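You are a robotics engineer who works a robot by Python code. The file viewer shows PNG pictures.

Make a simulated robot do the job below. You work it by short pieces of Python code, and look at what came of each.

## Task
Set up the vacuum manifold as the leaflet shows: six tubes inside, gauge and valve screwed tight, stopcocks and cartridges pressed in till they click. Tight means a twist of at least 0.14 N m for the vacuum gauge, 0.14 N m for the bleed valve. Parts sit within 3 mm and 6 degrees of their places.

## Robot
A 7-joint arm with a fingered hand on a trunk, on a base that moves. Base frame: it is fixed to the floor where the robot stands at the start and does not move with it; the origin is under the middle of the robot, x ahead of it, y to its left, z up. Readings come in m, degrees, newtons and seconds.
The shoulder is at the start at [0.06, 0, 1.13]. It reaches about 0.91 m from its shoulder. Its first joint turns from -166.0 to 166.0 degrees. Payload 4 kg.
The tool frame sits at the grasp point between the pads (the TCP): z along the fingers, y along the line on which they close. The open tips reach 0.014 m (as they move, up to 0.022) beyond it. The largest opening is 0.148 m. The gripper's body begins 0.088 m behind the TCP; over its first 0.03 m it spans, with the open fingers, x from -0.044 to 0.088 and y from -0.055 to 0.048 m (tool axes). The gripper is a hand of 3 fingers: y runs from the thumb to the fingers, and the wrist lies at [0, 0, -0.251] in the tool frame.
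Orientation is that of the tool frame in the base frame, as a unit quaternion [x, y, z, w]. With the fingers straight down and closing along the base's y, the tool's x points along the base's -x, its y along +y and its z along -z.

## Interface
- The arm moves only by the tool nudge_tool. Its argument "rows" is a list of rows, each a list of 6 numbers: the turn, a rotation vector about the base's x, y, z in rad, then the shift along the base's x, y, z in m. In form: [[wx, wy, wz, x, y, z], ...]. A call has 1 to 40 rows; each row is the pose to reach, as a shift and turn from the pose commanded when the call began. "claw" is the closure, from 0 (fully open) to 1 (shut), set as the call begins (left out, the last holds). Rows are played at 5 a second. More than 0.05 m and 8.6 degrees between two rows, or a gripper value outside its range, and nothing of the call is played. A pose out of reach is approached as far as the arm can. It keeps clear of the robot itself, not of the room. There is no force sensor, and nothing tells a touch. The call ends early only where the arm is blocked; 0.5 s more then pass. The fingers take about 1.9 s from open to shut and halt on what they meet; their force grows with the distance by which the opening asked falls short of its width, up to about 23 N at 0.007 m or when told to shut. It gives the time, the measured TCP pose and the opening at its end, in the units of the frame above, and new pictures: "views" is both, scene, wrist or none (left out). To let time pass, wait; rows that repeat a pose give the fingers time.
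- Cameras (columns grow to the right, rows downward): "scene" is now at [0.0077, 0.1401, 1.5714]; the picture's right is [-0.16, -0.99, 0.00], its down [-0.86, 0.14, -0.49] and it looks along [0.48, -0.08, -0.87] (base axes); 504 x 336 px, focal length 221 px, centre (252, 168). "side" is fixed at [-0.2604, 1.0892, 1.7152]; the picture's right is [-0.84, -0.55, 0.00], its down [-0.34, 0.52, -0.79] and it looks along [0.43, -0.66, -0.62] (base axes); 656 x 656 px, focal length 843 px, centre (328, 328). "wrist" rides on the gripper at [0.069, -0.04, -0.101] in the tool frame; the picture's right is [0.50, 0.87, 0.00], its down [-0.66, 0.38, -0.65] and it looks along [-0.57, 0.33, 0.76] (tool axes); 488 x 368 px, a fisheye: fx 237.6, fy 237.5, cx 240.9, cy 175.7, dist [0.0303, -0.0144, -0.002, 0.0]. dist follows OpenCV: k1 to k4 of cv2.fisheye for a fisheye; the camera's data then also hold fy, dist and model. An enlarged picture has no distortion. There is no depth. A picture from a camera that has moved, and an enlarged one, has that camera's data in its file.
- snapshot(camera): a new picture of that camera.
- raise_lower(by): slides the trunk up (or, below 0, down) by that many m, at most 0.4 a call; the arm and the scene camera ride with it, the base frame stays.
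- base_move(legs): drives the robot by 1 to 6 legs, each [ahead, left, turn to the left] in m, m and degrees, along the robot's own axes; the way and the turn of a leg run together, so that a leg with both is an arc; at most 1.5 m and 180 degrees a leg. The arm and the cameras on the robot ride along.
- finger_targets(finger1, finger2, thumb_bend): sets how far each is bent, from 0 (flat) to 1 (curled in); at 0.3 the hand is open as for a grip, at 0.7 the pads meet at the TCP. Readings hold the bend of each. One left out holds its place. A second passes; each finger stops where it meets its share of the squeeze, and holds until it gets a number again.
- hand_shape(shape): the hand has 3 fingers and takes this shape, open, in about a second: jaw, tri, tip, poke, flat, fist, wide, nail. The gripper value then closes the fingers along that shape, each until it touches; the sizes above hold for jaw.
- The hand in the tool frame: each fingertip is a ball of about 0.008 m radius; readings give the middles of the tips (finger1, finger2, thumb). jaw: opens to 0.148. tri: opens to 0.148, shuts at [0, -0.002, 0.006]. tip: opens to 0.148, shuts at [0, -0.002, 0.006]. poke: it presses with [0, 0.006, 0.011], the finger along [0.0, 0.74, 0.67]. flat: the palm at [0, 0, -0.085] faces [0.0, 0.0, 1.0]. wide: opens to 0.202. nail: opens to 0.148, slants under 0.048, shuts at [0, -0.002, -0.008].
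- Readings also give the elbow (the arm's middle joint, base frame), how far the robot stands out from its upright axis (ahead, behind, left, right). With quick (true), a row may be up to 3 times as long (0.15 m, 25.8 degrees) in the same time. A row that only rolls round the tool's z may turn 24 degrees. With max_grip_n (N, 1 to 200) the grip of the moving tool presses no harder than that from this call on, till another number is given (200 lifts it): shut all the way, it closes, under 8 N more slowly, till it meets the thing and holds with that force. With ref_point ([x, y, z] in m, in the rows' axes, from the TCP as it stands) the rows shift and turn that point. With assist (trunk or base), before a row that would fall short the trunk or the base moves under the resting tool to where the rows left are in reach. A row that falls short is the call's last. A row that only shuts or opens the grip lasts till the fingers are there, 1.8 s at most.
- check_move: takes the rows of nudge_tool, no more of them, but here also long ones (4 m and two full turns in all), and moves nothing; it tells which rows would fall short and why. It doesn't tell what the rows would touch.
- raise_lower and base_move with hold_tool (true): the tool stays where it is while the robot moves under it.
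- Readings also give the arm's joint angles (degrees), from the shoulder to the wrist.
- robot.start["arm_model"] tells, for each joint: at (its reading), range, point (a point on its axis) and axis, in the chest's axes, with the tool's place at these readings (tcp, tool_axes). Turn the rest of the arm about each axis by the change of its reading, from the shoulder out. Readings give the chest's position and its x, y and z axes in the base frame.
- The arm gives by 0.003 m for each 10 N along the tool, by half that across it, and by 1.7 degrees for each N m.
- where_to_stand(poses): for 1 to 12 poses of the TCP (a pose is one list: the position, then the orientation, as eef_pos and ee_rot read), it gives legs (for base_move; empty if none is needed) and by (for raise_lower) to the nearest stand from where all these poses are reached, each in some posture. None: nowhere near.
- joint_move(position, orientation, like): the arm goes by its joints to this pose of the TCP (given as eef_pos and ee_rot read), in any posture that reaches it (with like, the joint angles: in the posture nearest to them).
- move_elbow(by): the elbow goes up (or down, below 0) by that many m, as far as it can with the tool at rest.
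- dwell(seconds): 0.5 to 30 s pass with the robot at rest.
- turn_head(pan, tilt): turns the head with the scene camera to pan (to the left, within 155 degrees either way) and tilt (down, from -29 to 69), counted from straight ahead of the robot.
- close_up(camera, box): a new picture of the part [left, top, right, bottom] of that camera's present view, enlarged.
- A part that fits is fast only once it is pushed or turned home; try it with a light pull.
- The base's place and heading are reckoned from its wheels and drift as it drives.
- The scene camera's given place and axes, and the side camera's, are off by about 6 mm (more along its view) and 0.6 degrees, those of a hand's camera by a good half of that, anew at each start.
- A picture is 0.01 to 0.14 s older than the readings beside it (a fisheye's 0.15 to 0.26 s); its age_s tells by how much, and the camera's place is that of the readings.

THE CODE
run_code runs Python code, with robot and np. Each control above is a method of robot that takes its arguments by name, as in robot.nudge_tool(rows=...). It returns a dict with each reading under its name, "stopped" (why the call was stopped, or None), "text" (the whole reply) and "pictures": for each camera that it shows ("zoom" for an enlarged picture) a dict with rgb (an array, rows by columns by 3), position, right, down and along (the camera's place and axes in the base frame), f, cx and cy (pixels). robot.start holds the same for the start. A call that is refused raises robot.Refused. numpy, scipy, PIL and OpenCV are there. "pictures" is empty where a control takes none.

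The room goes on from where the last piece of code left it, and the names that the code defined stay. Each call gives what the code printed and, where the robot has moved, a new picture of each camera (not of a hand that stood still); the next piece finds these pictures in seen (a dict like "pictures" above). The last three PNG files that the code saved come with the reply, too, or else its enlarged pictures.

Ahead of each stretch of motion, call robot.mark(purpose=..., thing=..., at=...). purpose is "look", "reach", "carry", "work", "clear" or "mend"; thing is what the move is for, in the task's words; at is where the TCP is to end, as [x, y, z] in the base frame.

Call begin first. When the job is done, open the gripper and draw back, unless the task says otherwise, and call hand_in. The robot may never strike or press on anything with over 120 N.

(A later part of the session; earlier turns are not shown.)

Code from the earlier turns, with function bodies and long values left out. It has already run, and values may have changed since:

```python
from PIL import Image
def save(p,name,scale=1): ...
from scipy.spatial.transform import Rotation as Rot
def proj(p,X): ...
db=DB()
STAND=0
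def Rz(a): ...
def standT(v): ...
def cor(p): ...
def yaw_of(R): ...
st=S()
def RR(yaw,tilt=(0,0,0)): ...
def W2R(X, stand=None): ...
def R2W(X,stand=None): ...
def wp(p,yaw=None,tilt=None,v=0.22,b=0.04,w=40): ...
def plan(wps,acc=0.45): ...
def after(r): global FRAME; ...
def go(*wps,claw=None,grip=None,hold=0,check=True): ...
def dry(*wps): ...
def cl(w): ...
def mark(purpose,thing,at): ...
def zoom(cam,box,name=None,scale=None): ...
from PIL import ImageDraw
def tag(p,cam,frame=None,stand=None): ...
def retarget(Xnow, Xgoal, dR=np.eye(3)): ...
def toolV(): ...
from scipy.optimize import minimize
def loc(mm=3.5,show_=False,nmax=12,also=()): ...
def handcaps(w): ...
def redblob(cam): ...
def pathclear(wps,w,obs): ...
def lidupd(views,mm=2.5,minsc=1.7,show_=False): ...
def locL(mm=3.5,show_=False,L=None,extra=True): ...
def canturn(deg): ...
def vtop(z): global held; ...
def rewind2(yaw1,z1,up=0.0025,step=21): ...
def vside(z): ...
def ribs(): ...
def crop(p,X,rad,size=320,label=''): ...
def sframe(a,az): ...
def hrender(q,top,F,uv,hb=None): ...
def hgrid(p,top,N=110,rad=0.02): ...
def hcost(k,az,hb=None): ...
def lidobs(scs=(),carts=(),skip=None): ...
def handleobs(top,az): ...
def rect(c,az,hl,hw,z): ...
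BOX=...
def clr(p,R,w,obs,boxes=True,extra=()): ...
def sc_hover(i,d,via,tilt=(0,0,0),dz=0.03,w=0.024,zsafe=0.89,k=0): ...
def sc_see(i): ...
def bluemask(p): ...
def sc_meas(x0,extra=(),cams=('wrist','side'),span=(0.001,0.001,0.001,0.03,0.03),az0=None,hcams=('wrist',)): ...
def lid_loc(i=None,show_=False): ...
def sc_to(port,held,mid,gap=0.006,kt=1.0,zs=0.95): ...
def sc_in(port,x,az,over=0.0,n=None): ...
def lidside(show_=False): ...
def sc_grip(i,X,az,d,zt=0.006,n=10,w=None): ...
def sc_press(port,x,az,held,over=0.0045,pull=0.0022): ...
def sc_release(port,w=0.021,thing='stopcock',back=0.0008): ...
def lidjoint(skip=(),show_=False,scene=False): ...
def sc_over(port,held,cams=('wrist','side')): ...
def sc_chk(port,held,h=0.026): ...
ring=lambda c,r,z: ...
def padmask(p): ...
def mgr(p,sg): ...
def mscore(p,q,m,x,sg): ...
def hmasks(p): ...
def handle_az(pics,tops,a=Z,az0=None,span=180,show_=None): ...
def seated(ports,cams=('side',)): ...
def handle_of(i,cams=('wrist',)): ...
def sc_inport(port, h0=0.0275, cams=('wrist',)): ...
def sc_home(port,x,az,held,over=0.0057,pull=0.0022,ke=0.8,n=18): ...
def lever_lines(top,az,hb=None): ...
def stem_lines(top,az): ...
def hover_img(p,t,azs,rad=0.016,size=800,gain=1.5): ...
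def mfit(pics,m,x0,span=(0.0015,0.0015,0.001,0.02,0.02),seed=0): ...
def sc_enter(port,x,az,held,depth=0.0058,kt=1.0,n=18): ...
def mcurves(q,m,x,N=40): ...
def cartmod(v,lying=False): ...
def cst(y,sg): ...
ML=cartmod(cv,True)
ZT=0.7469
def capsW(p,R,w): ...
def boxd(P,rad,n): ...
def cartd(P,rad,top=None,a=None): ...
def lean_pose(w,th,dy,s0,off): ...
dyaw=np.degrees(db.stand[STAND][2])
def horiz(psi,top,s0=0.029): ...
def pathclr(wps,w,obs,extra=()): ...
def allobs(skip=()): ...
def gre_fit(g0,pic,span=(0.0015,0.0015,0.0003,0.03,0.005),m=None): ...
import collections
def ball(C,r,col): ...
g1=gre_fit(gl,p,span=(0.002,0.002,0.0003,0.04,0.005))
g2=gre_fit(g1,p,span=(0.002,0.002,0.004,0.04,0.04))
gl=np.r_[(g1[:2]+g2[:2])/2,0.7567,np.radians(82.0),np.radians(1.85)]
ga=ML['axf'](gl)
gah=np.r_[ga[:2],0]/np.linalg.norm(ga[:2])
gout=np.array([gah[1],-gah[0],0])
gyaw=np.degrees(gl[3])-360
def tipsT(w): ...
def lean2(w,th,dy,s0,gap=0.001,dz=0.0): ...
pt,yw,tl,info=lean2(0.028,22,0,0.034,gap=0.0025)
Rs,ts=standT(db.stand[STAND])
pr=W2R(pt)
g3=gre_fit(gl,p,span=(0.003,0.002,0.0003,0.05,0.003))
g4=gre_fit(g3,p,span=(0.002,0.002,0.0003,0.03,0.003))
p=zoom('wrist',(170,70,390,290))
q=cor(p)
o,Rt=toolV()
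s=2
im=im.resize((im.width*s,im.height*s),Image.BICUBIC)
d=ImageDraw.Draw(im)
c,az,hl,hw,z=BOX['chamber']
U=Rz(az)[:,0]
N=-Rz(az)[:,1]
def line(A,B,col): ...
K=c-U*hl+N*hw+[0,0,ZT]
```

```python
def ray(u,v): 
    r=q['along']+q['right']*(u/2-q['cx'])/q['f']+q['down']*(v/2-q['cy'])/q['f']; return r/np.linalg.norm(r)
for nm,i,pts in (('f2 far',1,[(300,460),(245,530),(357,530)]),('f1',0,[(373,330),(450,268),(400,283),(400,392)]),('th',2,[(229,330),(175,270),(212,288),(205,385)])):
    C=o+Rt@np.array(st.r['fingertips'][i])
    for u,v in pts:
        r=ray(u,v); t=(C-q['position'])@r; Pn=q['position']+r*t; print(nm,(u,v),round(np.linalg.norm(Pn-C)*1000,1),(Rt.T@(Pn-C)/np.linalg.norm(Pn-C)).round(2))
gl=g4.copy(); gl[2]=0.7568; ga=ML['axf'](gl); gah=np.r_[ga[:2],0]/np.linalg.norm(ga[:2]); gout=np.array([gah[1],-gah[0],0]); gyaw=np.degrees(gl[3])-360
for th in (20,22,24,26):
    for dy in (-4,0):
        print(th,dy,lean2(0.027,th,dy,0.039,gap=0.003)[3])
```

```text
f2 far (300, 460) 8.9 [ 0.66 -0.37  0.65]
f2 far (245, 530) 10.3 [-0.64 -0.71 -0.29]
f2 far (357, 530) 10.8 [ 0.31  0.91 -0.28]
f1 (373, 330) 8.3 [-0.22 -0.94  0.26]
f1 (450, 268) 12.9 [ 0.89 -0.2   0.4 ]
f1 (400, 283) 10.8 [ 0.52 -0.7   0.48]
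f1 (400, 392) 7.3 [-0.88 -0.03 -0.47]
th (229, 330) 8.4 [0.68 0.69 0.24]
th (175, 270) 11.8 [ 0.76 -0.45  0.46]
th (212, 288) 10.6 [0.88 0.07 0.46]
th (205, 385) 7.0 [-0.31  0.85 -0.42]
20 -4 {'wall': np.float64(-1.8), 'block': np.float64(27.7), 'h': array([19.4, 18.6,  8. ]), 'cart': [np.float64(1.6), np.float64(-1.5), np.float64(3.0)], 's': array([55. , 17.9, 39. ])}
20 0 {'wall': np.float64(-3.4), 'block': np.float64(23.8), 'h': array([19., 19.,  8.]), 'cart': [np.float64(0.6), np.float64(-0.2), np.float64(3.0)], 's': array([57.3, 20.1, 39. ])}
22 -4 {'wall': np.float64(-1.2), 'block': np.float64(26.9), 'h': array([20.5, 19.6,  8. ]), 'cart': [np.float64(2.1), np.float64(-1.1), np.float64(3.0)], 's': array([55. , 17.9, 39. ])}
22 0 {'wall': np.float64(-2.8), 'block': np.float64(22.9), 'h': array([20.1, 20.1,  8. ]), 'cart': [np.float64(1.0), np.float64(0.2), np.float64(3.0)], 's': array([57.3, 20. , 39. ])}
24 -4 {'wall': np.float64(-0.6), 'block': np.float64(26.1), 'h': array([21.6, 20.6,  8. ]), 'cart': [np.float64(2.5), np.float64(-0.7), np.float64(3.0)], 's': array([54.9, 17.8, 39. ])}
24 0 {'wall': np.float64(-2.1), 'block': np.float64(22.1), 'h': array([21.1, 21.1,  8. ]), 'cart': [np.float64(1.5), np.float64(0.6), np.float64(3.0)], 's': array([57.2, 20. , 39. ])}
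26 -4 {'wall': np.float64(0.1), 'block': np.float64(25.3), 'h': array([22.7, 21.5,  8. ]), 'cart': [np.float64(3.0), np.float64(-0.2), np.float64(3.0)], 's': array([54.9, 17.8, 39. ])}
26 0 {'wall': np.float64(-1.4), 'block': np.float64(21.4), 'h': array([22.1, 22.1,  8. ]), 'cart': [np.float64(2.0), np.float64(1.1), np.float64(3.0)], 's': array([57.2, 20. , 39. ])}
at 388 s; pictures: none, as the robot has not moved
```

```python
def fcaps(rts):
    out=[]; z=np.array([0,0,1.])
    for az,rt in zip((30,150,-90),rts):
        k=(rt-0.014)/0.018; k=min(k,1+0.5*(k-1)); e=np.array([np.cos(np.radians(az)),np.sin(np.radians(az)),0]); t=np.cross(z,e)
        A=e*rt+z*0.006; D=e*(rt+0.018-0.007*k)-z*(0.006+0.004*k); Pp=e*(0.0458+0.012*k)-z*0.038; K=e*0.037-z*0.088
        for sg in (-1,1): out+=[(A+sg*t*0.0015,D+sg*t*0.0022,0.0085),(D+sg*t*0.002,Pp+sg*t*0.002,0.0085)]
        out+=[(Pp,K,0.012),(e*0.034+[0,0,-0.098],e*0.02+[0,0,-0.12],0.018)]
    out+=[(np.array([0,0,-0.125]),np.array([0,0,-0.2]),0.045),(np.array([0.03,-0.017,-0.11]),np.array([0.075,-0.043,-0.11]),0.016)]
    s=np.linspace(0,1,8)[:,None]; return np.concatenate([a+(b-a)*s for a,b,r in out]),np.repeat([r for a,b,r in out],8)
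def two(s,th,ph,dy,r=0.0205,r2=0.05):
    R=Rot.from_rotvec(gout*np.radians(ph)).as_matrix()@RR(gyaw+dy,gah*np.radians(th)); P,rad=fcaps((r,r2,r)); T=np.array([[rt*np.cos(np.radians(a)),rt*np.sin(np.radians(a)),0.006] for a,rt in zip((30,150,-90),(r,r2,r))])@R.T
    C=gl[:3]-ga*s; p=C+gout*0.0185-T[2]; p[2]=ZT+0.0088-min(T[0,2],T[2,2]); P=p+P@R.T; B=p+T
    return p,R,dict(wall=boxd(P,rad,'chamber'),block=boxd(P,rad,'block'),mat=boxd(P,rad,'mat'),tab=(P[:,2]-rad).min()-ZT,h1=B[0,2]-ZT,h2=B[1,2]-ZT,h3=B[2,2]-ZT,s1=(gl[:3]-B[0])@ga,c1=cartd(B[:1],np.array([0.008])),c2=cartd(B[1:2],np.array([0.0095])))
res=[]
for s in (0.042,0.046,0.05,0.054):
  for th in (0,5,10,15,20):
    for ph in (5,10,15,20,25):
      for dy in (-15,-20,-25,-30,15,20,25,30):
        p_,R_,d=two(s,th,ph,dy)
        if d['s1']<0.0595 and abs(d['s1']-s)<0.009 and d['c2']>0.001 and d['c1']>-0.001: res.append((min(d['wall'],d['block'],d['mat']),s,th,ph,dy,d))
res.sort(key=lambda t:-t[0])
for t in res[:25]: print(t[1:5],{k:round(float(v)*1000,1) for k,v in t[5].items()})
def three(w,th,dy,s0,gap,ph=0):
    R=Rot.from_rotvec(gout*np.radians(ph)).as_matrix()@RR(gyaw+dy,gah*np.radians(th)); C=gl[:3]-ga*s0; T=tipsT(w)@R.T
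    p=C+gout*(0.0155+gap)-T[2]; p[2]=ZT+0.0085-T[2,2]; P,rad=fcaps([w/2+0.008]*3); P=p+P@R.T; B=p+T
    return p,R,dict(wall=round(boxd(P,rad,'chamber')*1000,1),tab=round(((P[:,2]-rad).min()-ZT)*1000,1),h=((B[:,2]-ZT)*1000).round(1),cart=[round(cartd(B[i:i+1],np.array([0.008]))*1000,1) for i in range(3)],s=((gl[:3]-B)@ga*1000).round(1))
for th in (20,22,24,26):
    for ph,dy in ((0,0),(4,-4),(7,-6)): print(th,ph,dy,three(0.027,th,dy,0.040,0.003,ph)[2])
```

```text
(0.054, 15, 15, -25) {'wall': 5.5, 'block': 7.3, 'mat': 7.3, 'tab': 0.1, 'h1': 16.8, 'h2': 29.7, 'h3': 8.8, 's1': 59.1, 'c1': 2.4, 'c2': 1.2}
(0.05, 20, 25, -25) {'wall': 5.4, 'block': 6.7, 'mat': 7.5, 'tab': -0.1, 'h1': 18.5, 'h2': 40.6, 'h3': 8.8, 's1': 57.6, 'c1': 2.5, 'c2': 11.9}
(0.05, 20, 20, -25) {'wall': 4.8, 'block': 9.9, 'mat': 9.1, 'tab': 0.0, 'h1': 19.1, 'h2': 36.2, 'h3': 8.8, 's1': 56.7, 'c1': 2.9, 'c2': 7.6}
(0.054, 20, 15, -30) {'wall': 4.8, 'block': 6.7, 'mat': 5.9, 'tab': 0.2, 'h1': 20.5, 'h2': 30.3, 'h3': 8.8, 's1': 56.8, 'c1': 3.8, 'c2': 1.8}
(0.05, 20, 15, -25) {'wall': 4.3, 'block': 12.6, 'mat': 10.3, 'tab': 0.2, 'h1': 19.7, 'h2': 31.5, 'h3': 8.8, 's1': 55.8, 'c1': 3.2, 'c2': 3.7}
(0.054, 20, 20, -30) {'wall': 5.4, 'block': 4.1, 'mat': 4.8, 'tab': 0.1, 'h1': 20.2, 'h2': 35.1, 'h3': 8.8, 's1': 57.8, 'c1': 3.7, 'c2': 6.3}
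(0.05, 15, 25, -25) {'wall': 3.9, 'block': 4.4, 'mat': 8.2, 'tab': -0.1, 'h1': 15.8, 'h2': 38.9, 'h3': 8.8, 's1': 56.4, 'c1': 1.9, 'c2': 10.2}
(0.05, 20, 25, -30) {'wall': 3.8, 'block': 4.5, 'mat': 6.3, 'tab': -0.0, 'h1': 19.8, 'h2': 39.8, 'h3': 8.8, 's1': 54.8, 'c1': 3.4, 'c2': 11.1}
(0.05, 15, 20, -25) {'wall': 3.5, 'block': 7.5, 'mat': 9.6, 'tab': -0.0, 'h1': 16.3, 'h2': 34.4, 'h3': 8.8, 's1': 55.8, 'c1': 2.2, 'c2': 6.1}
(0.046, 20, 25, -25) {'wall': 3.4, 'block': 9.8, 'mat': 10.5, 'tab': -0.1, 'h1': 18.5, 'h2': 40.6, 'h3': 8.8, 's1': 53.6, 'c1': 2.4, 'c2': 12.2}
(0.05, 20, 20, -30) {'wall': 3.2, 'block': 7.5, 'mat': 7.9, 'tab': 0.1, 'h1': 20.2, 'h2': 35.1, 'h3': 8.8, 's1': 53.8, 'c1': 3.6, 'c2': 7.0}
(0.05, 15, 15, -25) {'wall': 3.0, 'block': 11.0, 'mat': 10.8, 'tab': 0.1, 'h1': 16.8, 'h2': 29.7, 'h3': 8.8, 's1': 55.1, 'c1': 2.4, 'c2': 2.3}
(0.046, 20, 20, -25) {'wall': 2.8, 'block': 13.3, 'mat': 12.2, 'tab': 0.0, 'h1': 19.1, 'h2': 36.2, 'h3': 8.8, 's1': 52.7, 'c1': 2.8, 'c2': 8.7}
(0.054, 10, 20, -25) {'wall': 4.8, 'block': 2.6, 'mat': 6.6, 'tab': -0.1, 'h1': 13.5, 'h2': 32.5, 'h3': 8.8, 's1': 58.8, 'c1': 1.7, 'c2': 4.0}
(0.05, 20, 15, -30) {'wall': 2.4, 'block': 10.2, 'mat': 9.3, 'tab': 0.2, 'h1': 20.5, 'h2': 30.3, 'h3': 8.8, 's1': 52.8, 'c1': 3.8, 'c2': 3.5}
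(0.05, 20, 15, -20) {'wall': 2.4, 'block': 15.0, 'mat': 11.5, 'tab': 0.1, 'h1': 18.8, 'h2': 32.6, 'h3': 8.8, 's1': 58.7, 'c1': 2.4, 'c2': 5.1}
(0.05, 10, 25, -25) {'wall': 2.6, 'block': 2.4, 'mat': 8.7, 'tab': -0.2, 'h1': 13.1, 'h2': 37.1, 'h3': 8.8, 's1': 55.3, 'c1': 1.5, 'c2': 8.6}
(0.05, 10, 20, -25) {'wall': 2.2, 'block': 6.2, 'mat': 10.1, 'tab': -0.1, 'h1': 13.5, 'h2': 32.5, 'h3': 8.8, 's1': 54.8, 'c1': 1.7, 'c2': 4.6}
(0.046, 20, 15, -25) {'wall': 2.2, 'block': 16.2, 'mat': 13.7, 'tab': 0.2, 'h1': 19.7, 'h2': 31.5, 'h3': 8.8, 's1': 51.8, 'c1': 3.1, 'c2': 5.6}
(0.05, 20, 10, -20) {'wall': 2.1, 'block': 18.0, 'mat': 12.4, 'tab': 0.2, 'h1': 19.5, 'h2': 28.0, 'h3': 8.8, 's1': 57.8, 'c1': 2.8, 'c2': 1.4}
(0.05, 15, 25, -30) {'wall': 2.2, 'block': 2.1, 'mat': 7.1, 'tab': -0.1, 'h1': 17.1, 'h2': 38.4, 'h3': 8.8, 's1': 53.6, 'c1': 2.6, 'c2': 9.8}
(0.054, 0, 20, -25) {'wall': 2.7, 'block': 2.0, 'mat': 6.8, 'tab': -0.1, 'h1': 8.8, 'h2': 29.9, 'h3': 9.9, 's1': 56.9, 'c1': 1.4, 'c2': 1.5}
(0.046, 20, 15, -20) {'wall': 1.9, 'block': 18.7, 'mat': 15.0, 'tab': 0.1, 'h1': 18.8, 'h2': 32.6, 'h3': 8.8, 's1': 54.7, 'c1': 2.3, 'c2': 6.2}
(0.054, 20, 25, -30) {'wall': 6.1, 'block': 1.9, 'mat': 3.5, 'tab': -0.0, 'h1': 19.8, 'h2': 39.8, 'h3': 8.8, 's1': 58.8, 'c1': 3.4, 'c2': 11.0}
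(0.05, 10, 15, -25) {'wall': 1.8, 'block': 9.8, 'mat': 11.2, 'tab': 0.1, 'h1': 13.9, 'h2': 27.8, 'h3': 8.8, 's1': 54.4, 'c1': 1.8, 'c2': 1.1}
20 0 0 {'wall': np.float64(-3.0), 'tab': np.float64(0.0), 'h': array([19.5, 19.5,  8.5]), 'cart': [np.float64(0.9), np.float64(0.2), np.float64(3.0)], 's': array([58.3, 21.1, 40. ])}
20 4 -4 {'wall': np.float64(-1.1), 'tab': np.float64(-0.1), 'h': array([18.8, 20.5,  8.5]), 'cart': [np.float64(1.3), np.float64(-0.1), np.float64(3.0)], 's': array([56.8, 19.6, 40. ])}
20 7 -6 {'wall': np.float64(0.1), 'tab': np.float64(-0.1), 'h': array([18.2, 21.4,  8.5]), 'cart': [np.float64(1.3), np.float64(0.1), np.float64(3.0)], 's': array([56.2, 19.1, 40. ])}
22 0 0 {'wall': np.float64(-2.1), 'tab': np.float64(0.0), 'h': array([20.6, 20.6,  8.5]), 'cart': [np.float64(1.4), np.float64(0.6), np.float64(3.0)], 's': array([58.2, 21. , 40. ])}
22 4 -4 {'wall': np.float64(-0.1), 'tab': np.float64(-0.1), 'h': array([19.9, 21.5,  8.5]), 'cart': [np.float64(1.7), np.float64(0.4), np.float64(3.0)], 's': array([56.8, 19.7, 40. ])}
22 7 -6 {'wall': np.float64(1.0), 'tab': np.float64(-0.1), 'h': array([19.3, 22.4,  8.5]), 'cart': [np.float64(1.6), np.float64(0.6), np.float64(3.0)], 's': array([56.3, 19.2, 40. ])}
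24 0 0 {'wall': np.float64(-1.1), 'tab': np.float64(0.0), 'h': array([21.6, 21.6,  8.5]), 'cart': [np.float64(1.9), np.float64(1.0), np.float64(3.0)], 's': array([58.2, 21. , 40. ])}
24 4 -4 {'wall': np.float64(0.9), 'tab': np.float64(-0.1), 'h': array([20.9, 22.5,  8.5]), 'cart': [np.float64(2.1), np.float64(0.9), np.float64(3.0)], 's': array([56.9, 19.7, 40. ])}
24 7 -6 {'wall': np.float64(2.0), 'tab': np.float64(-0.1), 'h': array([20.4, 23.3,  8.5]), 'cart': [np.float64(2.0), np.float64(1.2), np.float64(3.0)], 's': array([56.4, 19.3, 40. ])}
26 0 0 {'wall': np.float64(-0.0), 'tab': np.float64(0.0), 'h': array([22.6, 22.6,  8.5]), 'cart': [np.float64(2.4), np.float64(1.5), np.float64(3.0)], 's': array([58.2, 21. , 40. ])}
26 4 -4 {'wall': np.float64(1.9), 'tab': np.float64(-0.1), 'h': array([22. , 23.5,  8.5]), 'cart': [np.float64(2.6), np.float64(1.4), np.float64(3.0)], 's': array([56.9, 19.7, 40. ])}
26 7 -6 {'wall': np.float64(3.0), 'tab': np.float64(-0.1), 'h': array([21.5, 24.3,  8.5]), 'cart': [np.float64(2.5), np.float64(1.8), np.float64(3.0)], 's': array([56.5, 19.4, 40. ])}
at 388 s; pictures: none, as the robot has not moved
```

```python
def costp(x):
    p_,R_,d=two(x[0]/1000,*x[1:4]); d={k:v*1000 for k,v in d.items()}
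    return (d['h1']-8)*0.3+max(0,3.8-d['wall'])**2*3+max(0,5.5-d['block'])**2*2+max(0,d['s1']-55.5)**2*3+max(0,d['s1']-x[0]-4)**2+max(0,3-d['c2'])**2
rs=[minimize(costp,x0,method='Nelder-Mead',options=dict(initial_simplex=np.r_[[x0],x0+np.eye(4)*3],maxfev=300)) for x0 in (np.array([50.,15,20,-25]),np.array([52.,10,20,-28]))]
for r_ in rs: print(r_.x.round(1),round(r_.fun,2),{k:round(float(v)*1000,1) for k,v in two(r_.x[0]/1000,*r_.x[1:])[2].items()})
XT=min(rs,key=lambda r:r.fun).x
def toCmd(pw,Rw):
    Rs,ts=standT(db.stand[STAND]); Rn=Rs.T@Rw; z=-Rn[:,2]; ax=np.cross([0,0,1.],z); s=np.linalg.norm(ax); tilt=ax/s*np.arctan2(s,z[2]) if s>1e-9 else np.zeros(3)
    y=yaw_of(Rot.from_rotvec(-tilt).as_matrix()@Rn); y=st.yaw+(y-st.yaw+180)%360-180; return W2R(pw),y,tilt
def fpath(wps,rts,cart=True):
    qs=plan(list(wps)); Q=np.r_[[np.r_[st.p,st.yaw,st.tilt]],qs]; Rs=standT(db.stand[STAND])[0]; P0,rad=fcaps(rts)
    for q_ in Q:
        P=R2W(q_[:3])+P0@(Rs@RR(q_[3],q_[4:])).T; print(q_[:4].round(4),[round(float(v)*1000,1) for v in (boxd(P,rad,'chamber'),boxd(P,rad,'block'),cartd(P,rad),(P[:,2]-rad).min()-ZT)])
pT,RT,_=two(XT[0]/1000,*XT[1:]); c_=toCmd(pT+[0,0,0.014]+gout*0.001,RT); print(c_)
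mid=(st.p+c_[0])/2+gout*0.005+[0,0,0.003]
W_=[wp(mid,(st.yaw+c_[1])/2,(st.tilt+c_[2])/2,v=0.05,w=30,b=0.02),wp(*c_,v=0.05,w=30)]; fpath(W_,[0.0217]*3); dry(*W_)
```

```text
[ 51.5  16.9  19.6 -28.5] 3.18 {'wall': 3.6, 'block': 5.5, 'mat': 7.5, 'tab': 0.1, 'h1': 18.2, 'h2': 34.2, 'h3': 8.8, 's1': 55.6, 'c1': 2.9, 'c2': 5.6}
[ 51.5  16.9  19.6 -28.5] 3.18 {'wall': 3.6, 'block': 5.5, 'mat': 7.5, 'tab': 0.1, 'h1': 18.2, 'h2': 34.2, 'h3': 8.8, 's1': 55.6, 'c1': 2.9, 'c2': 5.6}
(array([ 0.4764, -0.1464,  0.7833]), np.float64(-301.1180351536519), array([ 0.3605,  0.2665, -0.    ]))
[   0.48     -0.1333    0.7833 -278.5796] [3.9, 29.9, 9.2, 14.2]
[   0.4804   -0.1342    0.7837 -280.0159] [5.2, 29.7, 9.6, 14.7]
[   0.4815   -0.1365    0.7847 -283.7476] [8.8, 29.2, 11.0, 15.7]
[   0.4821   -0.1393    0.7855 -288.4103] [9.8, 29.2, 11.6, 16.5]
[   0.481    -0.142     0.7853 -293.0726] [8.3, 25.5, 11.5, 16.2]
[   0.4787   -0.1443    0.7843 -297.324 ] [6.0, 16.8, 11.0, 14.9]
[   0.477    -0.1458    0.7836 -300.0279] [4.6, 11.2, 9.0, 14.0]
[   0.4764   -0.1464    0.7833 -301.118 ] [4.0, 8.9, 8.2, 13.6]
7 every row is in reach
fingertips at the last pose, as now bent (base frame): [[0.456, -0.153, 0.779], [0.476, -0.123, 0.786], [0.492, -0.153, 0.769]]
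at 388 s; pictures: scene, wrist, side
```

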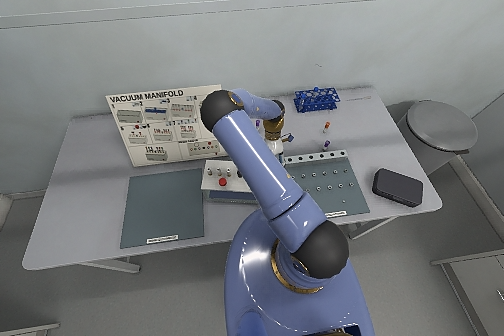

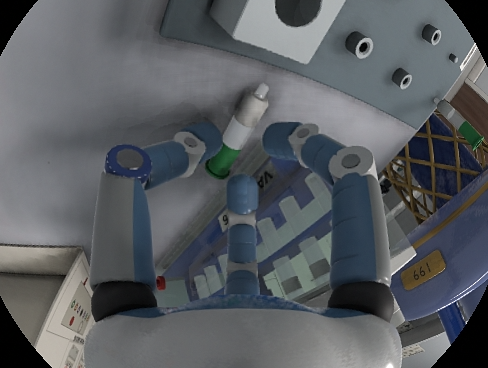

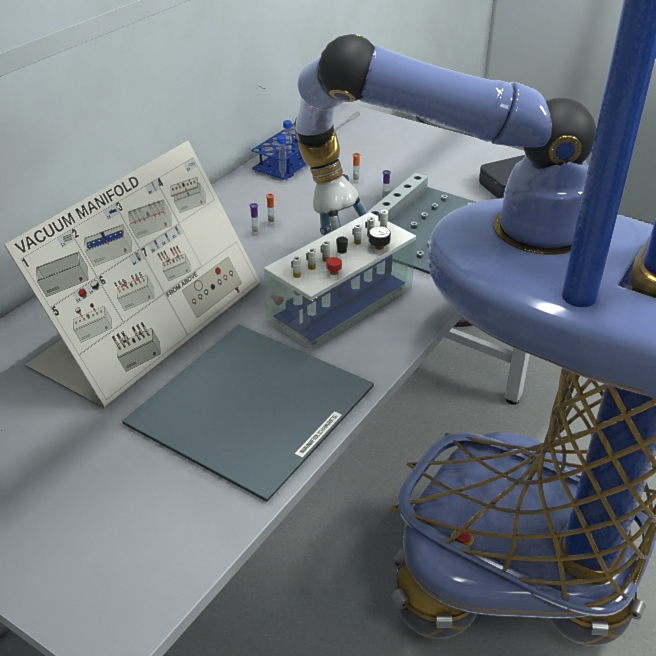

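```python
XT=np.array([51,11,19.5,-26.]); pT,RT,d=two(XT[0]/1000,*XT[1:]); print({k:round(float(v)*1000,1) for k,v in d.items()})
c_=toCmd(pT+[0,0,0.015]+gout*0.002,RT)
mid=(st.p+c_[0])/2+gout*0.006+[0,0,0.003]
W_=[wp(mid,(st.yaw+c_[1])/2,(st.tilt+c_[2])/2,v=0.05,w=30,b=0.02),wp(*c_,v=0.05,w=30)]; fpath(W_,[0.0217]*3)
mark('mend','green cartridge',W2R(pT)); go(*W_,hold=1,grip=4)
r=robot.finger_targets(finger1=0.632,finger2=0.473,thumb_bend=0.632); after(r); print(r['fingertips'],r['bend'])
loc(); p=zoom('wrist',(175,60,325,210)); g5=gre_fit(gl,p,span=(0.002,0.002,0.0003,0.03,0.003)); o,Rt=toolV(); print('tool',o,o-pT,np.degrees(Rot.from_matrix(Rt@RT.T).as_rotvec()).round(1))
```

```text
{'wall': 2.7, 'block': 5.4, 'mat': 9.0, 'tab': -0.0, 'h1': 14.3, 'h2': 32.4, 'h3': 8.8, 's1': 55.4, 'c1': 1.9, 'c2': 4.1}
[   0.48     -0.1333    0.7833 -278.5796] [3.9, 29.9, 9.2, 14.2]
[   0.4805   -0.1342    0.7836 -279.9368] [5.2, 29.6, 9.5, 14.7]
[   0.4818   -0.1365    0.7845 -283.4612] [8.7, 28.9, 10.6, 16.0]
[   0.4826   -0.1392    0.7852 -287.7926] [10.4, 28.7, 10.3, 17.0]
[   0.4814   -0.1418    0.7848 -292.124 ] [8.7, 26.7, 9.6, 16.9]
[   0.4787   -0.144     0.7837 -296.1258] [6.1, 18.5, 9.0, 15.8]
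[   0.4768   -0.1454    0.7829 -298.6867] [4.5, 13.0, 9.0, 15.0]
[   0.476    -0.146     0.7826 -299.7158] [3.9, 10.9, 9.1, 14.6]
t 389.8 pos [0.475, -0.1442, 0.7807] err mm [-1.   1.8 -1.9] rot err [0.08 0.23 0.2 ] w 0.0293 J [-20.8, 64.9, -44.0, 108.4, 70.8, 63.7, 141.3] elb [ 0.41 -0.04  1.25] chz 1.1302  
t 391.1 pos [0.475, -0.1443, 0.7807] err mm [-1.   1.7 -1.9] rot err [0.1  0.22 0.25] w 0.021 J [-20.9, 64.9, -44.1, 108.4, 70.8, 63.7, 141.3] elb [ 0.41 -0.04  1.25] chz 1.1302  
[[0.0184, 0.0104, 0.0061], [-0.0284, 0.0156, 0.0067], [0.0003, -0.0207, 0.0052]] [0.63, 0.57, 0.63]
Traceback (most recent call last):
  File "code195", line 8, in <module>
    loc(); p=zoom('wrist',(175,60,325,210)); g5=gre_fit(gl,p,span=(0.002,0.002,0.0003,0.03,0.003)); o,Rt=toolV(); print('tool',o,o-pT,np.degrees(Rot.from_matrix(Rt@RT.T).as_rotvec()).round(1))
    ~~~^^
  File "code42", line 24, in loc
    db.fr.pop(('wrist',FRAME),None); drop(FRAME,'wrist'); locate(list(dict.fromkeys(L+list(also))),mm=mm,show_=show_)
                                                          ~~~~~~^^^^^^^^^^^^^^^^^^^^^^^^^^^^^^^^^^^^^^^^^^^^^^^^^^^^^
  File "code73", line 3, in locate
    out=auto(cam,names,mm=mm,commit=False); good={n:v for n,v in out.items() if v[2]>minsc}; st.found=out; key=(cam,FRAME); bad=[]
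  File "code22", line 31, in auto
    uv,sc=fitc(p,X,rr,mm); q=cor(p); e=onz(ray(q,*uv),X[2])-X; pxm=q['f']/((X-q['position'])@q['along'])
                                           ~~~^^^^^^^
TypeError: ray() takes 2 positional arguments but 3 were given
at 391 s; pictures: scene, wrist, side, 2812_zoom.png
```

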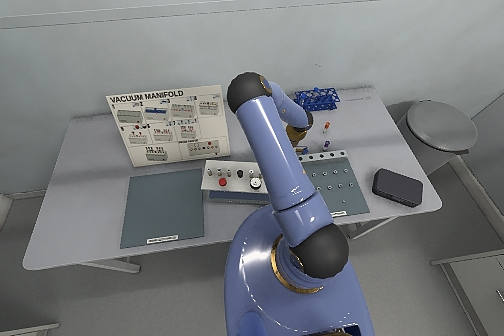

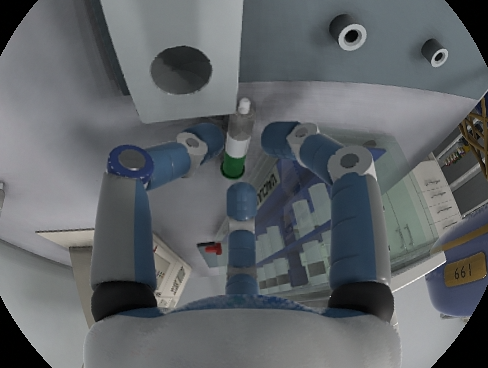

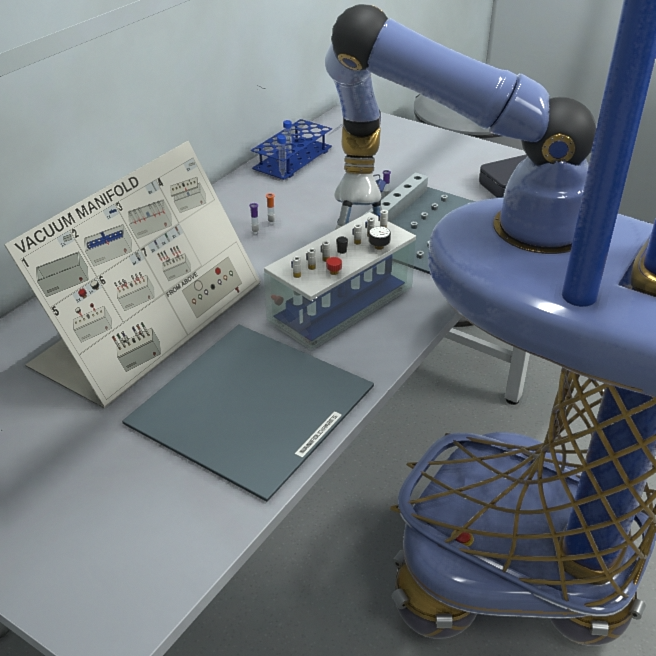

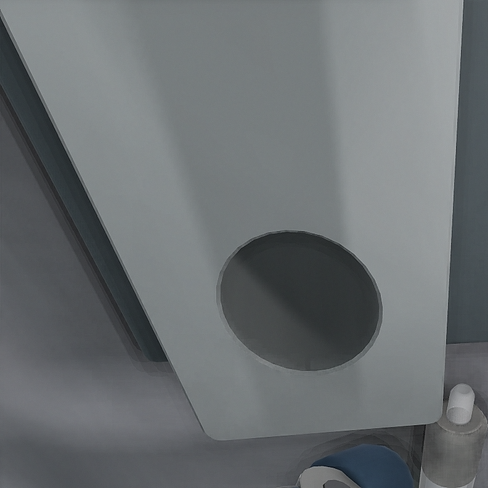

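```python
import linecache,re,dis,types
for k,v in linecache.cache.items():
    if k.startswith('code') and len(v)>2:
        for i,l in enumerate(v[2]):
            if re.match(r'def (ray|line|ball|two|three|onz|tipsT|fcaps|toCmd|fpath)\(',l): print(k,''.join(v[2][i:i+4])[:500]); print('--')
G=set()
def names(co):
    for ins in dis.get_instructions(co):
        if ins.opname=='LOAD_GLOBAL': yield ins.argval
    for c__ in co.co_consts:
        if isinstance(c__,types.CodeType): yield from names(c__)
use=collections.defaultdict(set)
for k,v in list(globals().items()):
    if isinstance(v,types.FunctionType) and v.__globals__ is globals():
        for n_ in names(v.__code__): use[n_].add(k)
for n_ in 'a b c d s im D res two three q p o r mid rs info line ball U N K z az hl hw Rt Rs ts pt pr yw tl th dy ph t T G i k v f F S R C Pn nm pts u w ow Rw g rows_ ft rr'.split():
    if n_ in use: print(n_,use[n_])
```

```text
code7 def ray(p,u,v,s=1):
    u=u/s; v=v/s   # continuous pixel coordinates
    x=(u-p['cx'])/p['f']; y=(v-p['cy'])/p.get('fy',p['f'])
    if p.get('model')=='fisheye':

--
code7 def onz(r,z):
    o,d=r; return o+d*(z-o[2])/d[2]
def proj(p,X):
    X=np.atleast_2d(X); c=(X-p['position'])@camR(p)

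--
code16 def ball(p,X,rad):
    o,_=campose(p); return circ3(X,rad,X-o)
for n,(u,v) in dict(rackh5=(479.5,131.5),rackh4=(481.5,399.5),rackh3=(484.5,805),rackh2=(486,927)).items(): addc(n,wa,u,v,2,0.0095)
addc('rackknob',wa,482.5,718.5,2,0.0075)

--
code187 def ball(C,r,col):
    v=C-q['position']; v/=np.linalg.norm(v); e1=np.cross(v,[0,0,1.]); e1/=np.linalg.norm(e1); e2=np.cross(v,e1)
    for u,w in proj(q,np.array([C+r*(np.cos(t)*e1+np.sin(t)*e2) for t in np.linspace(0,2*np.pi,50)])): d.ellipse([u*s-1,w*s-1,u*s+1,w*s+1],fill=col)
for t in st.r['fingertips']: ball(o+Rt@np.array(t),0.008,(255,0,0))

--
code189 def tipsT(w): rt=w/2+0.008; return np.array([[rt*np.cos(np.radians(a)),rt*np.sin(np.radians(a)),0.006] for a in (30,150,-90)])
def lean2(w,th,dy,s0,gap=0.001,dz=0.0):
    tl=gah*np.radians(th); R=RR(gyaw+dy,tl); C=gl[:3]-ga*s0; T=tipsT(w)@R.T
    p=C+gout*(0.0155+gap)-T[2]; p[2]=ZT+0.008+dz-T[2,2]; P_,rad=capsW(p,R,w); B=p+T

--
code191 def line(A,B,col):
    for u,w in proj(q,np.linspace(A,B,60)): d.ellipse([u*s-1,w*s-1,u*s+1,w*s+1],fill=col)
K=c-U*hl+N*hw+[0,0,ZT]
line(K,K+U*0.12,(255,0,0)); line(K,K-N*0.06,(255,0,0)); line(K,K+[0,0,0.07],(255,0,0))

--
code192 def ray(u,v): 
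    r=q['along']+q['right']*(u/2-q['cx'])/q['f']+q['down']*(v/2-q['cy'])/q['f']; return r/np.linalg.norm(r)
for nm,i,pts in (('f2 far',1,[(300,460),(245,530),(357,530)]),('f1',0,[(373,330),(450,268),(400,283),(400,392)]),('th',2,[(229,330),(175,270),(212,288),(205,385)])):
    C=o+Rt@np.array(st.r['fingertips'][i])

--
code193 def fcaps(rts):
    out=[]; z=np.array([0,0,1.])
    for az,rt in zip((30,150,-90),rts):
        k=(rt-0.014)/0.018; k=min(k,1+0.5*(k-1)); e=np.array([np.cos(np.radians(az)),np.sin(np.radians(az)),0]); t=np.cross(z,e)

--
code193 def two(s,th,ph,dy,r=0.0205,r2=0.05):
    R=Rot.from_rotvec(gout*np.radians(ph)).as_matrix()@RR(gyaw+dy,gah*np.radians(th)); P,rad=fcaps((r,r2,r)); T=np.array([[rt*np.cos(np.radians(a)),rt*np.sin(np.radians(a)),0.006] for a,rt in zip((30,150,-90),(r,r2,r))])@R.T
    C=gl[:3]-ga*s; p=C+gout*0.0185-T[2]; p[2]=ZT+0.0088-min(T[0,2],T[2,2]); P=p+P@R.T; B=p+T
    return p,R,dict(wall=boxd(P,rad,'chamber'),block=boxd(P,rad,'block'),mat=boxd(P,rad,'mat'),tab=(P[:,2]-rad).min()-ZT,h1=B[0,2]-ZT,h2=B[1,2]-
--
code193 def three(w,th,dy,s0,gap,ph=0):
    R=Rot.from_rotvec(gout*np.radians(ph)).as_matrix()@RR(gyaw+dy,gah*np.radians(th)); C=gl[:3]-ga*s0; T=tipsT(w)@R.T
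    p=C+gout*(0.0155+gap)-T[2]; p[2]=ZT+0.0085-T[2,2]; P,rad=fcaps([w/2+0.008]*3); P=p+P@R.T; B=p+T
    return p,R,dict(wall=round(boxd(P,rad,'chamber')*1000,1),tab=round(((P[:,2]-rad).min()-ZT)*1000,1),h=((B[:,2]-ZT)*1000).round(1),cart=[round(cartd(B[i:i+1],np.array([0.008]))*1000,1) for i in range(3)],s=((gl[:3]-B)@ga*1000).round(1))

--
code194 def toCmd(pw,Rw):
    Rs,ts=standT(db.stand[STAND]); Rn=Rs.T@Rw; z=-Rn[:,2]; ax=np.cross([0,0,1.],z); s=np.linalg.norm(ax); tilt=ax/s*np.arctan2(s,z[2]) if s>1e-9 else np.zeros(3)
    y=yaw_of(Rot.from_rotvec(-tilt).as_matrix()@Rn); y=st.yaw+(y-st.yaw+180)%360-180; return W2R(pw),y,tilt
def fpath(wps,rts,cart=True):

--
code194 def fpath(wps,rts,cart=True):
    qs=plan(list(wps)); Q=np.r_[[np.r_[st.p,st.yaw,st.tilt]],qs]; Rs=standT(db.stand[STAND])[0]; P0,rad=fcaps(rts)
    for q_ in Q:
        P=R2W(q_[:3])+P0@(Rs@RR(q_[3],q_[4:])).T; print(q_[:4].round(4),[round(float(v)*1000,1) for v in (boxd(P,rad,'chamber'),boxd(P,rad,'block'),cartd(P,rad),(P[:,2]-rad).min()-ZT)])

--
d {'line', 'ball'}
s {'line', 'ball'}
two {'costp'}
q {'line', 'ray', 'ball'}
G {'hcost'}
at 391 s; pictures: none, as the robot has not moved
```

```python
import ast
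def restore(cell,name):
    src=''.join(linecache.cache[cell][2])
    for n__ in ast.parse(src).body:
        if isinstance(n__,ast.FunctionDef) and n__.name==name: exec(compile(ast.Module([n__],[]),cell,'exec'),globals())
restore('code7','ray'); restore('code16','ball')
r=robot.snapshot(camera='wrist'); print({k:r[k] for k in r if k in('bend','fingertips','t')}); save(tag(r['pictures']['wrist'],'wrist'),'w.png',1.6)
loc(); p=zoom('wrist',(175,75,305,205)); g5=gre_fit(gl,p,span=(0.002,0.002,0.0003,0.03,0.003)); o,Rt=toolV(); print('tool',o,o-pT,np.degrees(Rot.from_matrix(Rt@RT.T).as_rotvec()).round(1))
```

```text
{}
pur2 out of view
locate [-1.03  0.02 -1.34] [-0.01 -0.01  0.02] blk1:0.7 ka1:0.8 kb1:0.2 rejected []
score -6.85 [ 0.4794 -0.0969  0.757 ] [84.8  1.6] moved [1.1 0.1 0.2]
tool [ 0.4781 -0.1426  0.7815] [ 0.0022 -0.0001  0.014 ] [0.1 0.2 0.1]
at 391 s; pictures: w.png, a.png
```

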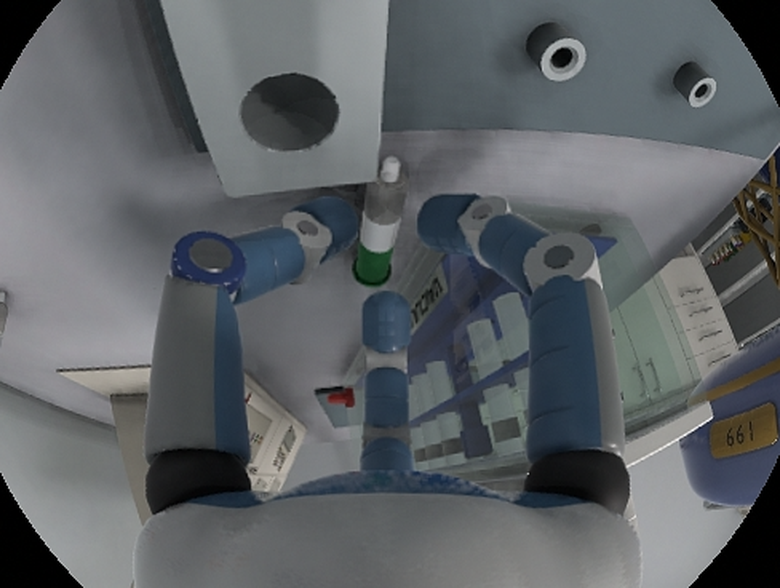

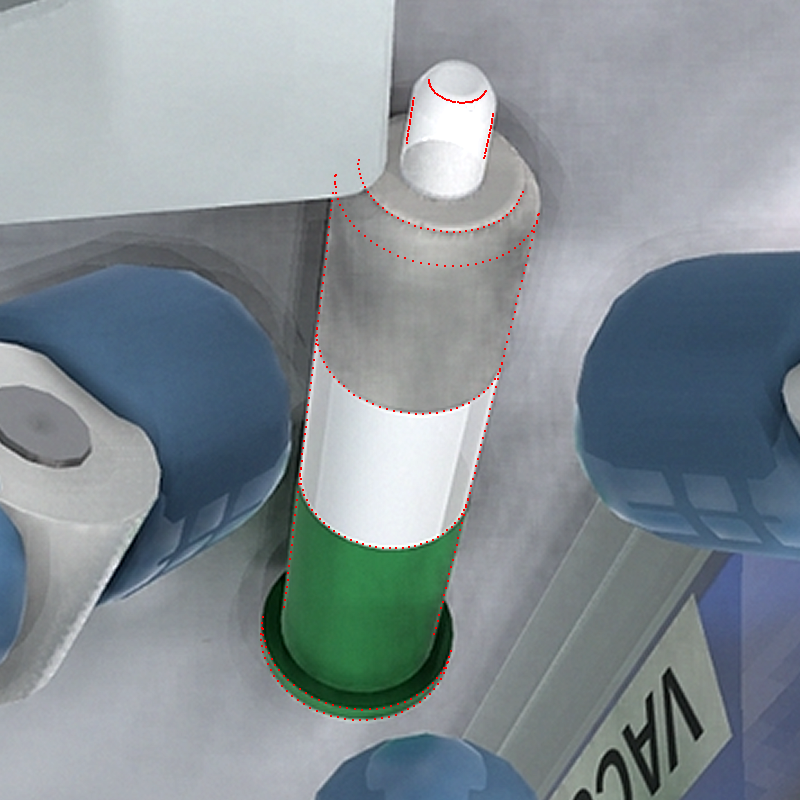

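```python
def setg(g):
    global gl,ga,gah,gout,gyaw
    gl=g.copy(); ga=ML['axf'](gl); gah=np.r_[ga[:2],0]/np.linalg.norm(ga[:2]); gout=np.array([gah[1],-gah[0],0]); gyaw=np.degrees(gl[3])-360
g5[2]=0.7568; setg(g5); pT,RT,dd=two(XT[0]/1000,*XT[1:]); o,Rt=toolV(); pn=st.p+Rs.T@(pT+gout*0.0004-o); print(pn-st.p)
go(wp(st.p+(pn-st.p)*[1,1,0.4],v=0.03),grip=200); print(st.r['fingertips'],st.r['bend'])
if st.r['bend'][1]>0.5:
    r=robot.finger_targets(finger2=0.473); after(r); print(r['fingertips'],r['bend'])
go(wp(pn,v=0.02),grip=5,hold=1); print(st.r['fingertips'],st.r['bend'])
loc(); p=zoom('wrist',(175,75,305,205)); g6=gre_fit(gl,p,span=(0.002,0.002,0.0003,0.03,0.003)); o,Rt=toolV(); print('tool',o,o-pT)
def tiprep(g):
    o,Rt=toolV(); B=o+np.array(st.r['fingertips'])@Rt.T; a=ML['axf'](g); print('h',((B[:,2]-ZT)*1000).round(1),'s',((g[:3]-B)@a*1000).round(1),'out',((B-g[:3])@gout*1000).round(1),'gap',[round(cartd(B[i:i+1],np.array([0.008]),g[:3],a)*1000,1) for i in range(3)])
tiprep(g6)
```

```text
[-0.0009  0.0001 -0.014 ]
t 391.9 pos [0.4754, -0.144, 0.7777] err mm [0.3 1.9 0.7] rot err [0.1  0.22 0.25] w 0.021 J [-20.7, 65.4, -43.6, 108.3, 71.2, 63.3, 141.1] elb [ 0.41 -0.04  1.25] chz 1.1302  
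[[0.0184, 0.0104, 0.0061], [-0.0425, 0.0246, 0.0065], [0.0003, -0.0207, 0.0052]] [0.63, 0.47, 0.63]
t 392.8 pos [0.4757, -0.1463, 0.7696] err mm [ 0.6 -0.4  1. ] rot err [0.06 0.05 0.33] w 0.0196 J [-20.1, 66.3, -43.0, 107.8, 71.9, 62.7, 140.6] elb [ 0.41 -0.04  1.24] chz 1.1304  
[[0.0184, 0.0104, 0.0061], [-0.0425, 0.0246, 0.0065], [0.0005, -0.0186, 0.0048]] [0.63, 0.47, 0.63]
pur2 out of view
ora2 out of view
locate [ 0.02  0.1  -0.21] [-0.01 -0.01  0.02] blk1:0.3 ka1:0.2 kb1:0.2 rejected []
score -6.25 [ 0.4792 -0.0969  0.757 ] [84.8  1.3] moved [-0.2 -0.1  0.2]
tool [ 0.4775 -0.143   0.7702] [ 0.0007 -0.0006  0.0026]
h [16.8 34.2 13. ] s [56.4 -2.5 51.4] out [-15.7  -2.5  17.8] gap [np.float64(2.1), np.float64(6.9), np.float64(2.7)]
at 393 s; pictures: scene, wrist, side, a.png
```

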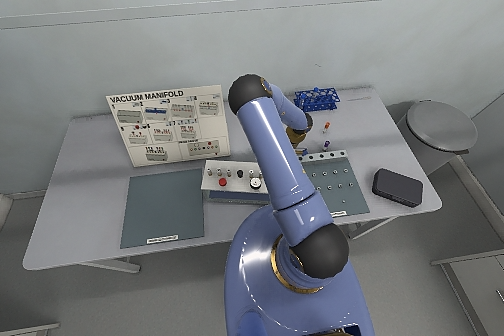

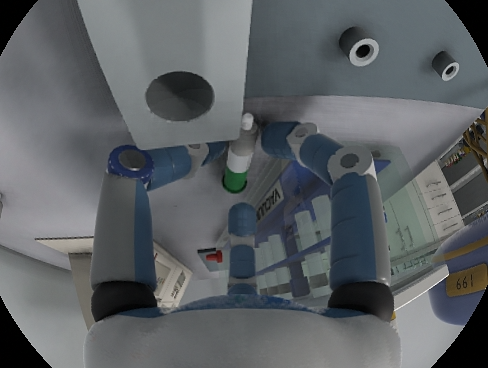

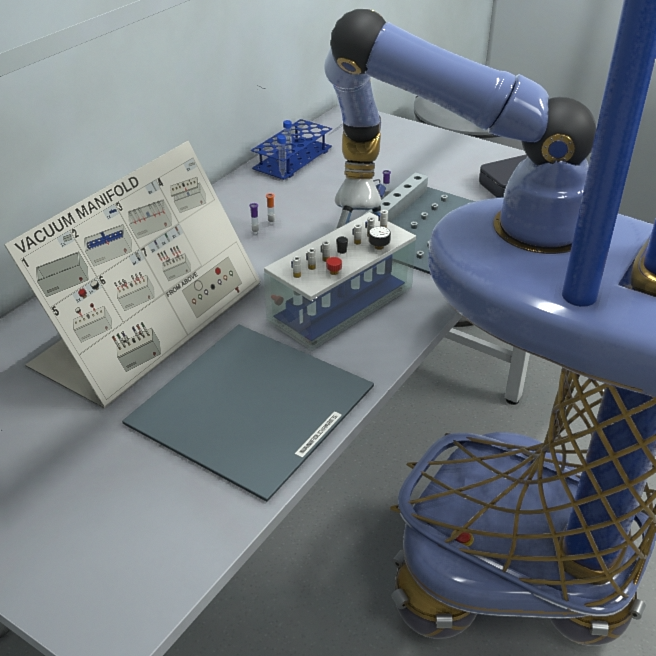

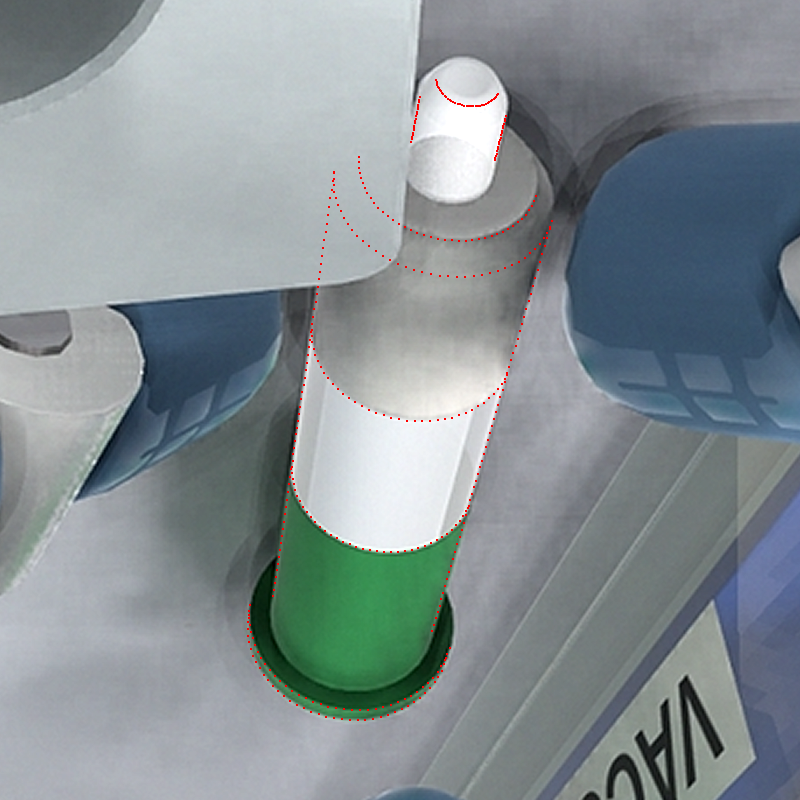

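```python
o,Rt=toolV(); TH=o+Rt@np.array(st.r['fingertips'][2]); dR=Rot.from_rotvec(-gah*np.radians(4.5)).as_matrix()
P0,rad0=fcaps((0.021,0.049,0.020)); PW=TH+(o+P0@Rt.T-TH)@dR.T+gout*0.0006; print('wall, block',boxd(PW,rad0,'chamber'),boxd(PW,rad0,'block'))
pn,y_,tl=retarget(TH,TH+gout*0.0006-[0,0,0.001],dR)
go(wp(pn,y_,tl,v=0.02,w=10),hold=1); print(st.r['fingertips']); tiprep(g6)
r=robot.finger_targets(finger1=0.69,thumb_bend=0.69); after(r); print(r['fingertips'],r['bend'])
loc(); p=zoom('wrist',(175,75,305,205)); g7=gre_fit(g6,p,span=(0.002,0.002,0.0005,0.03,0.01)); tiprep(g7)
```

```text
wall, block 0.004244914779256998 0.006444660434479173
t 393.8 pos [0.475, -0.1449, 0.7679] err mm [-0.   0.9  1.5] rot err [ 0.04 -0.42  0.09] w 0.0185 J [-19.9, 64.2, -41.7, 112.3, 77.2, 58.4, 133.8] elb [ 0.41 -0.04  1.25] chz 1.1302  
[[0.0184, 0.0104, 0.0061], [-0.0425, 0.0246, 0.0065], [-0.0006, -0.0176, 0.0038]]
h [13.3 32.  13.9] s [55.3 -3.6 49.3] out [-15.8  -3.8  17.6] gap [np.float64(0.9), np.float64(5.1), np.float64(2.8)]
t 394.8 pos [0.4748, -0.1447, 0.768] err mm [-0.2  1.1  1.6] rot err [ 0.02 -0.17  0.13] w 0.0146 J [-20.0, 64.3, -41.7, 112.2, 77.1, 58.4, 133.9] elb [ 0.41 -0.04  1.25] chz 1.1302  
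[[0.0136, 0.0086, 0.0072], [-0.0425, 0.0246, 0.0065], [-0.0006, -0.0176, 0.0038]] [0.65, 0.47, 0.64]
pur2 out of view
locate [-0.42 -1.27 -1.15] [0.   0.01 0.01] blk1:0.7 ka1:1.2 kb1:0.5 rejected []
score -5.95 [ 0.4827 -0.0958  0.757 ] [83.3  2. ] moved [3.5 1.1 0. ]
h [12.6 31.4 13.3] s [54.5 -0.9 51.6] out [-15.2  -6.7  14.7] gap [np.float64(-1.0), np.float64(4.9), np.float64(1.4)]
at 395 s; pictures: scene, wrist, side, a.png
```

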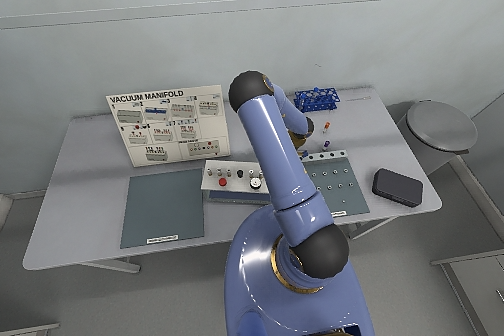

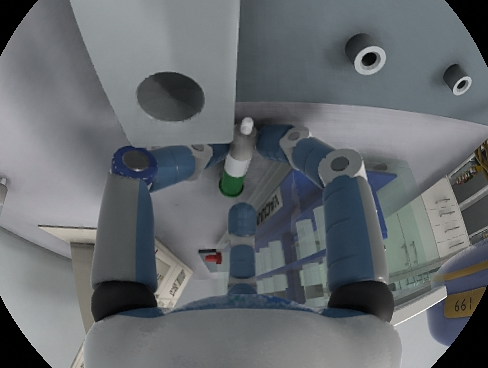

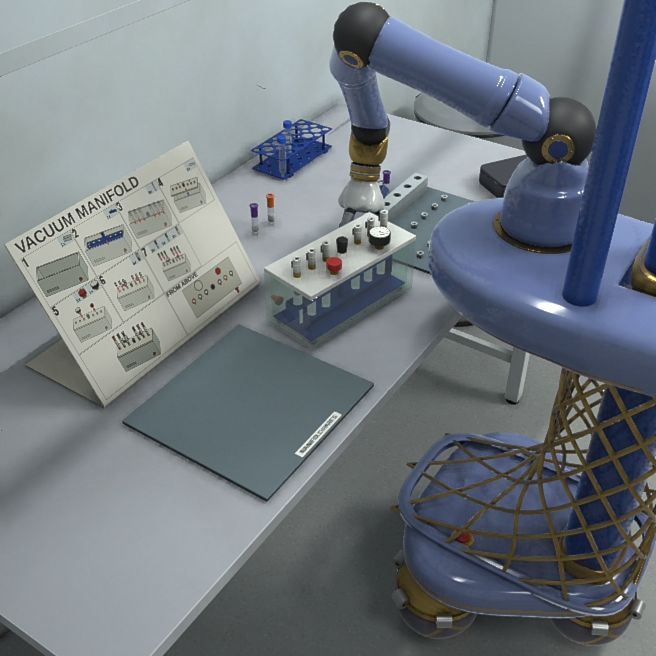

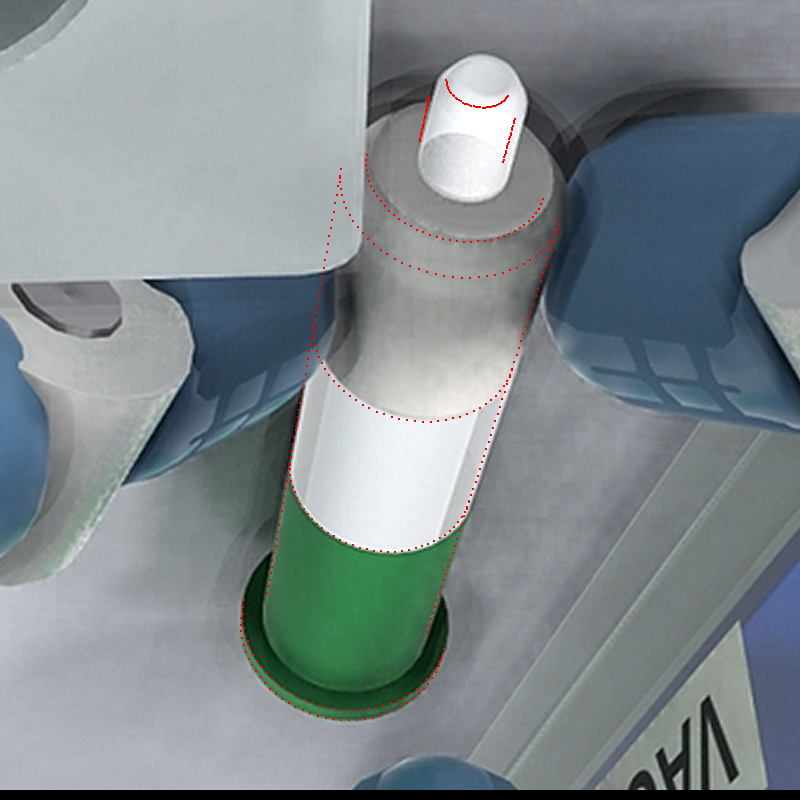

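```python
setg(g7); dW=np.array([0.040,0.013,0.0]); dRd=Rs.T@dW
W_=[wp(st.p+[0.002,0.0005,0.0035],v=0.015,b=0.002),wp(st.p+dRd*[0.35,0.5,0]+[0,0,0.004],v=0.04,b=0.01),wp(st.p+dRd+[0,0,0.003],v=0.04)]
fpath(W_,(0.016,0.049,0.017))
mark('carry','green cartridge',st.p+dRd); go(*W_,hold=1); print(st.r['fingertips'],st.r['bend'])
loc(); p=zoom('wrist',(175,75,305,205)); g0=g7.copy(); g0[:3]+=dW; g8=gre_fit(g0,p,span=(0.003,0.003,0.0005,0.05,0.02)); tiprep(g8)
```

```text
[   0.475    -0.1458    0.7664 -298.9539] [4.4, 6.7, -2.7, 0.9]
[   0.4764   -0.1455    0.7688 -298.9539] [5.1, 7.7, -3.1, 3.3]
[   0.4817   -0.1431    0.7701 -298.9539] [6.7, 11.9, -6.3, 4.6]
[   0.4884   -0.1402    0.7702 -298.9539] [9.1, 17.6, -8.8, 4.8]
[   0.4953   -0.1381    0.7701 -298.9539] [13.9, 22.7, -6.9, 4.7]
[   0.5024   -0.1363    0.7699 -298.9539] [19.5, 19.8, -2.8, 4.4]
[   0.5095   -0.1346    0.7696 -298.9539] [24.4, 18.3, 1.3, 4.2]
[   0.5151   -0.1333    0.7694 -298.9539] [27.9, 18.3, 4.6, 3.9]
t 396.8 pos [0.5148, -0.1329, 0.7719] err mm [-0.3  0.4  2.5] rot err [ 0.18 -0.21  0.12] w 0.0131 J [-20.6, 65.8, -41.5, 104.4, 74.4, 60.3, 142.0] elb [ 0.41 -0.04  1.25] chz 1.1302  
[[0.0143, 0.0065, 0.0075], [-0.0425, 0.0246, 0.0065], [0.0002, -0.0184, 0.0069]] [0.65, 0.47, 0.65]
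pur2 out of view
ora2 out of view
locate [ 0.36 -0.99  0.07] [ 0.01 -0.   -0.02] blk1:0.3 ka1:0.4 rejected []
score -6.01 [ 0.5198 -0.08    0.757 ] [86.7  2.9] moved [-2.8  2.8 -0. ]
h [14.1 33.9 12.4] s [56.4 -0.1 54. ] out [-9.8 -4.5 18.5] gap [np.float64(-0.6), np.float64(6.7), np.float64(0.5)]
at 397 s; pictures: scene, wrist, side, a.png
```

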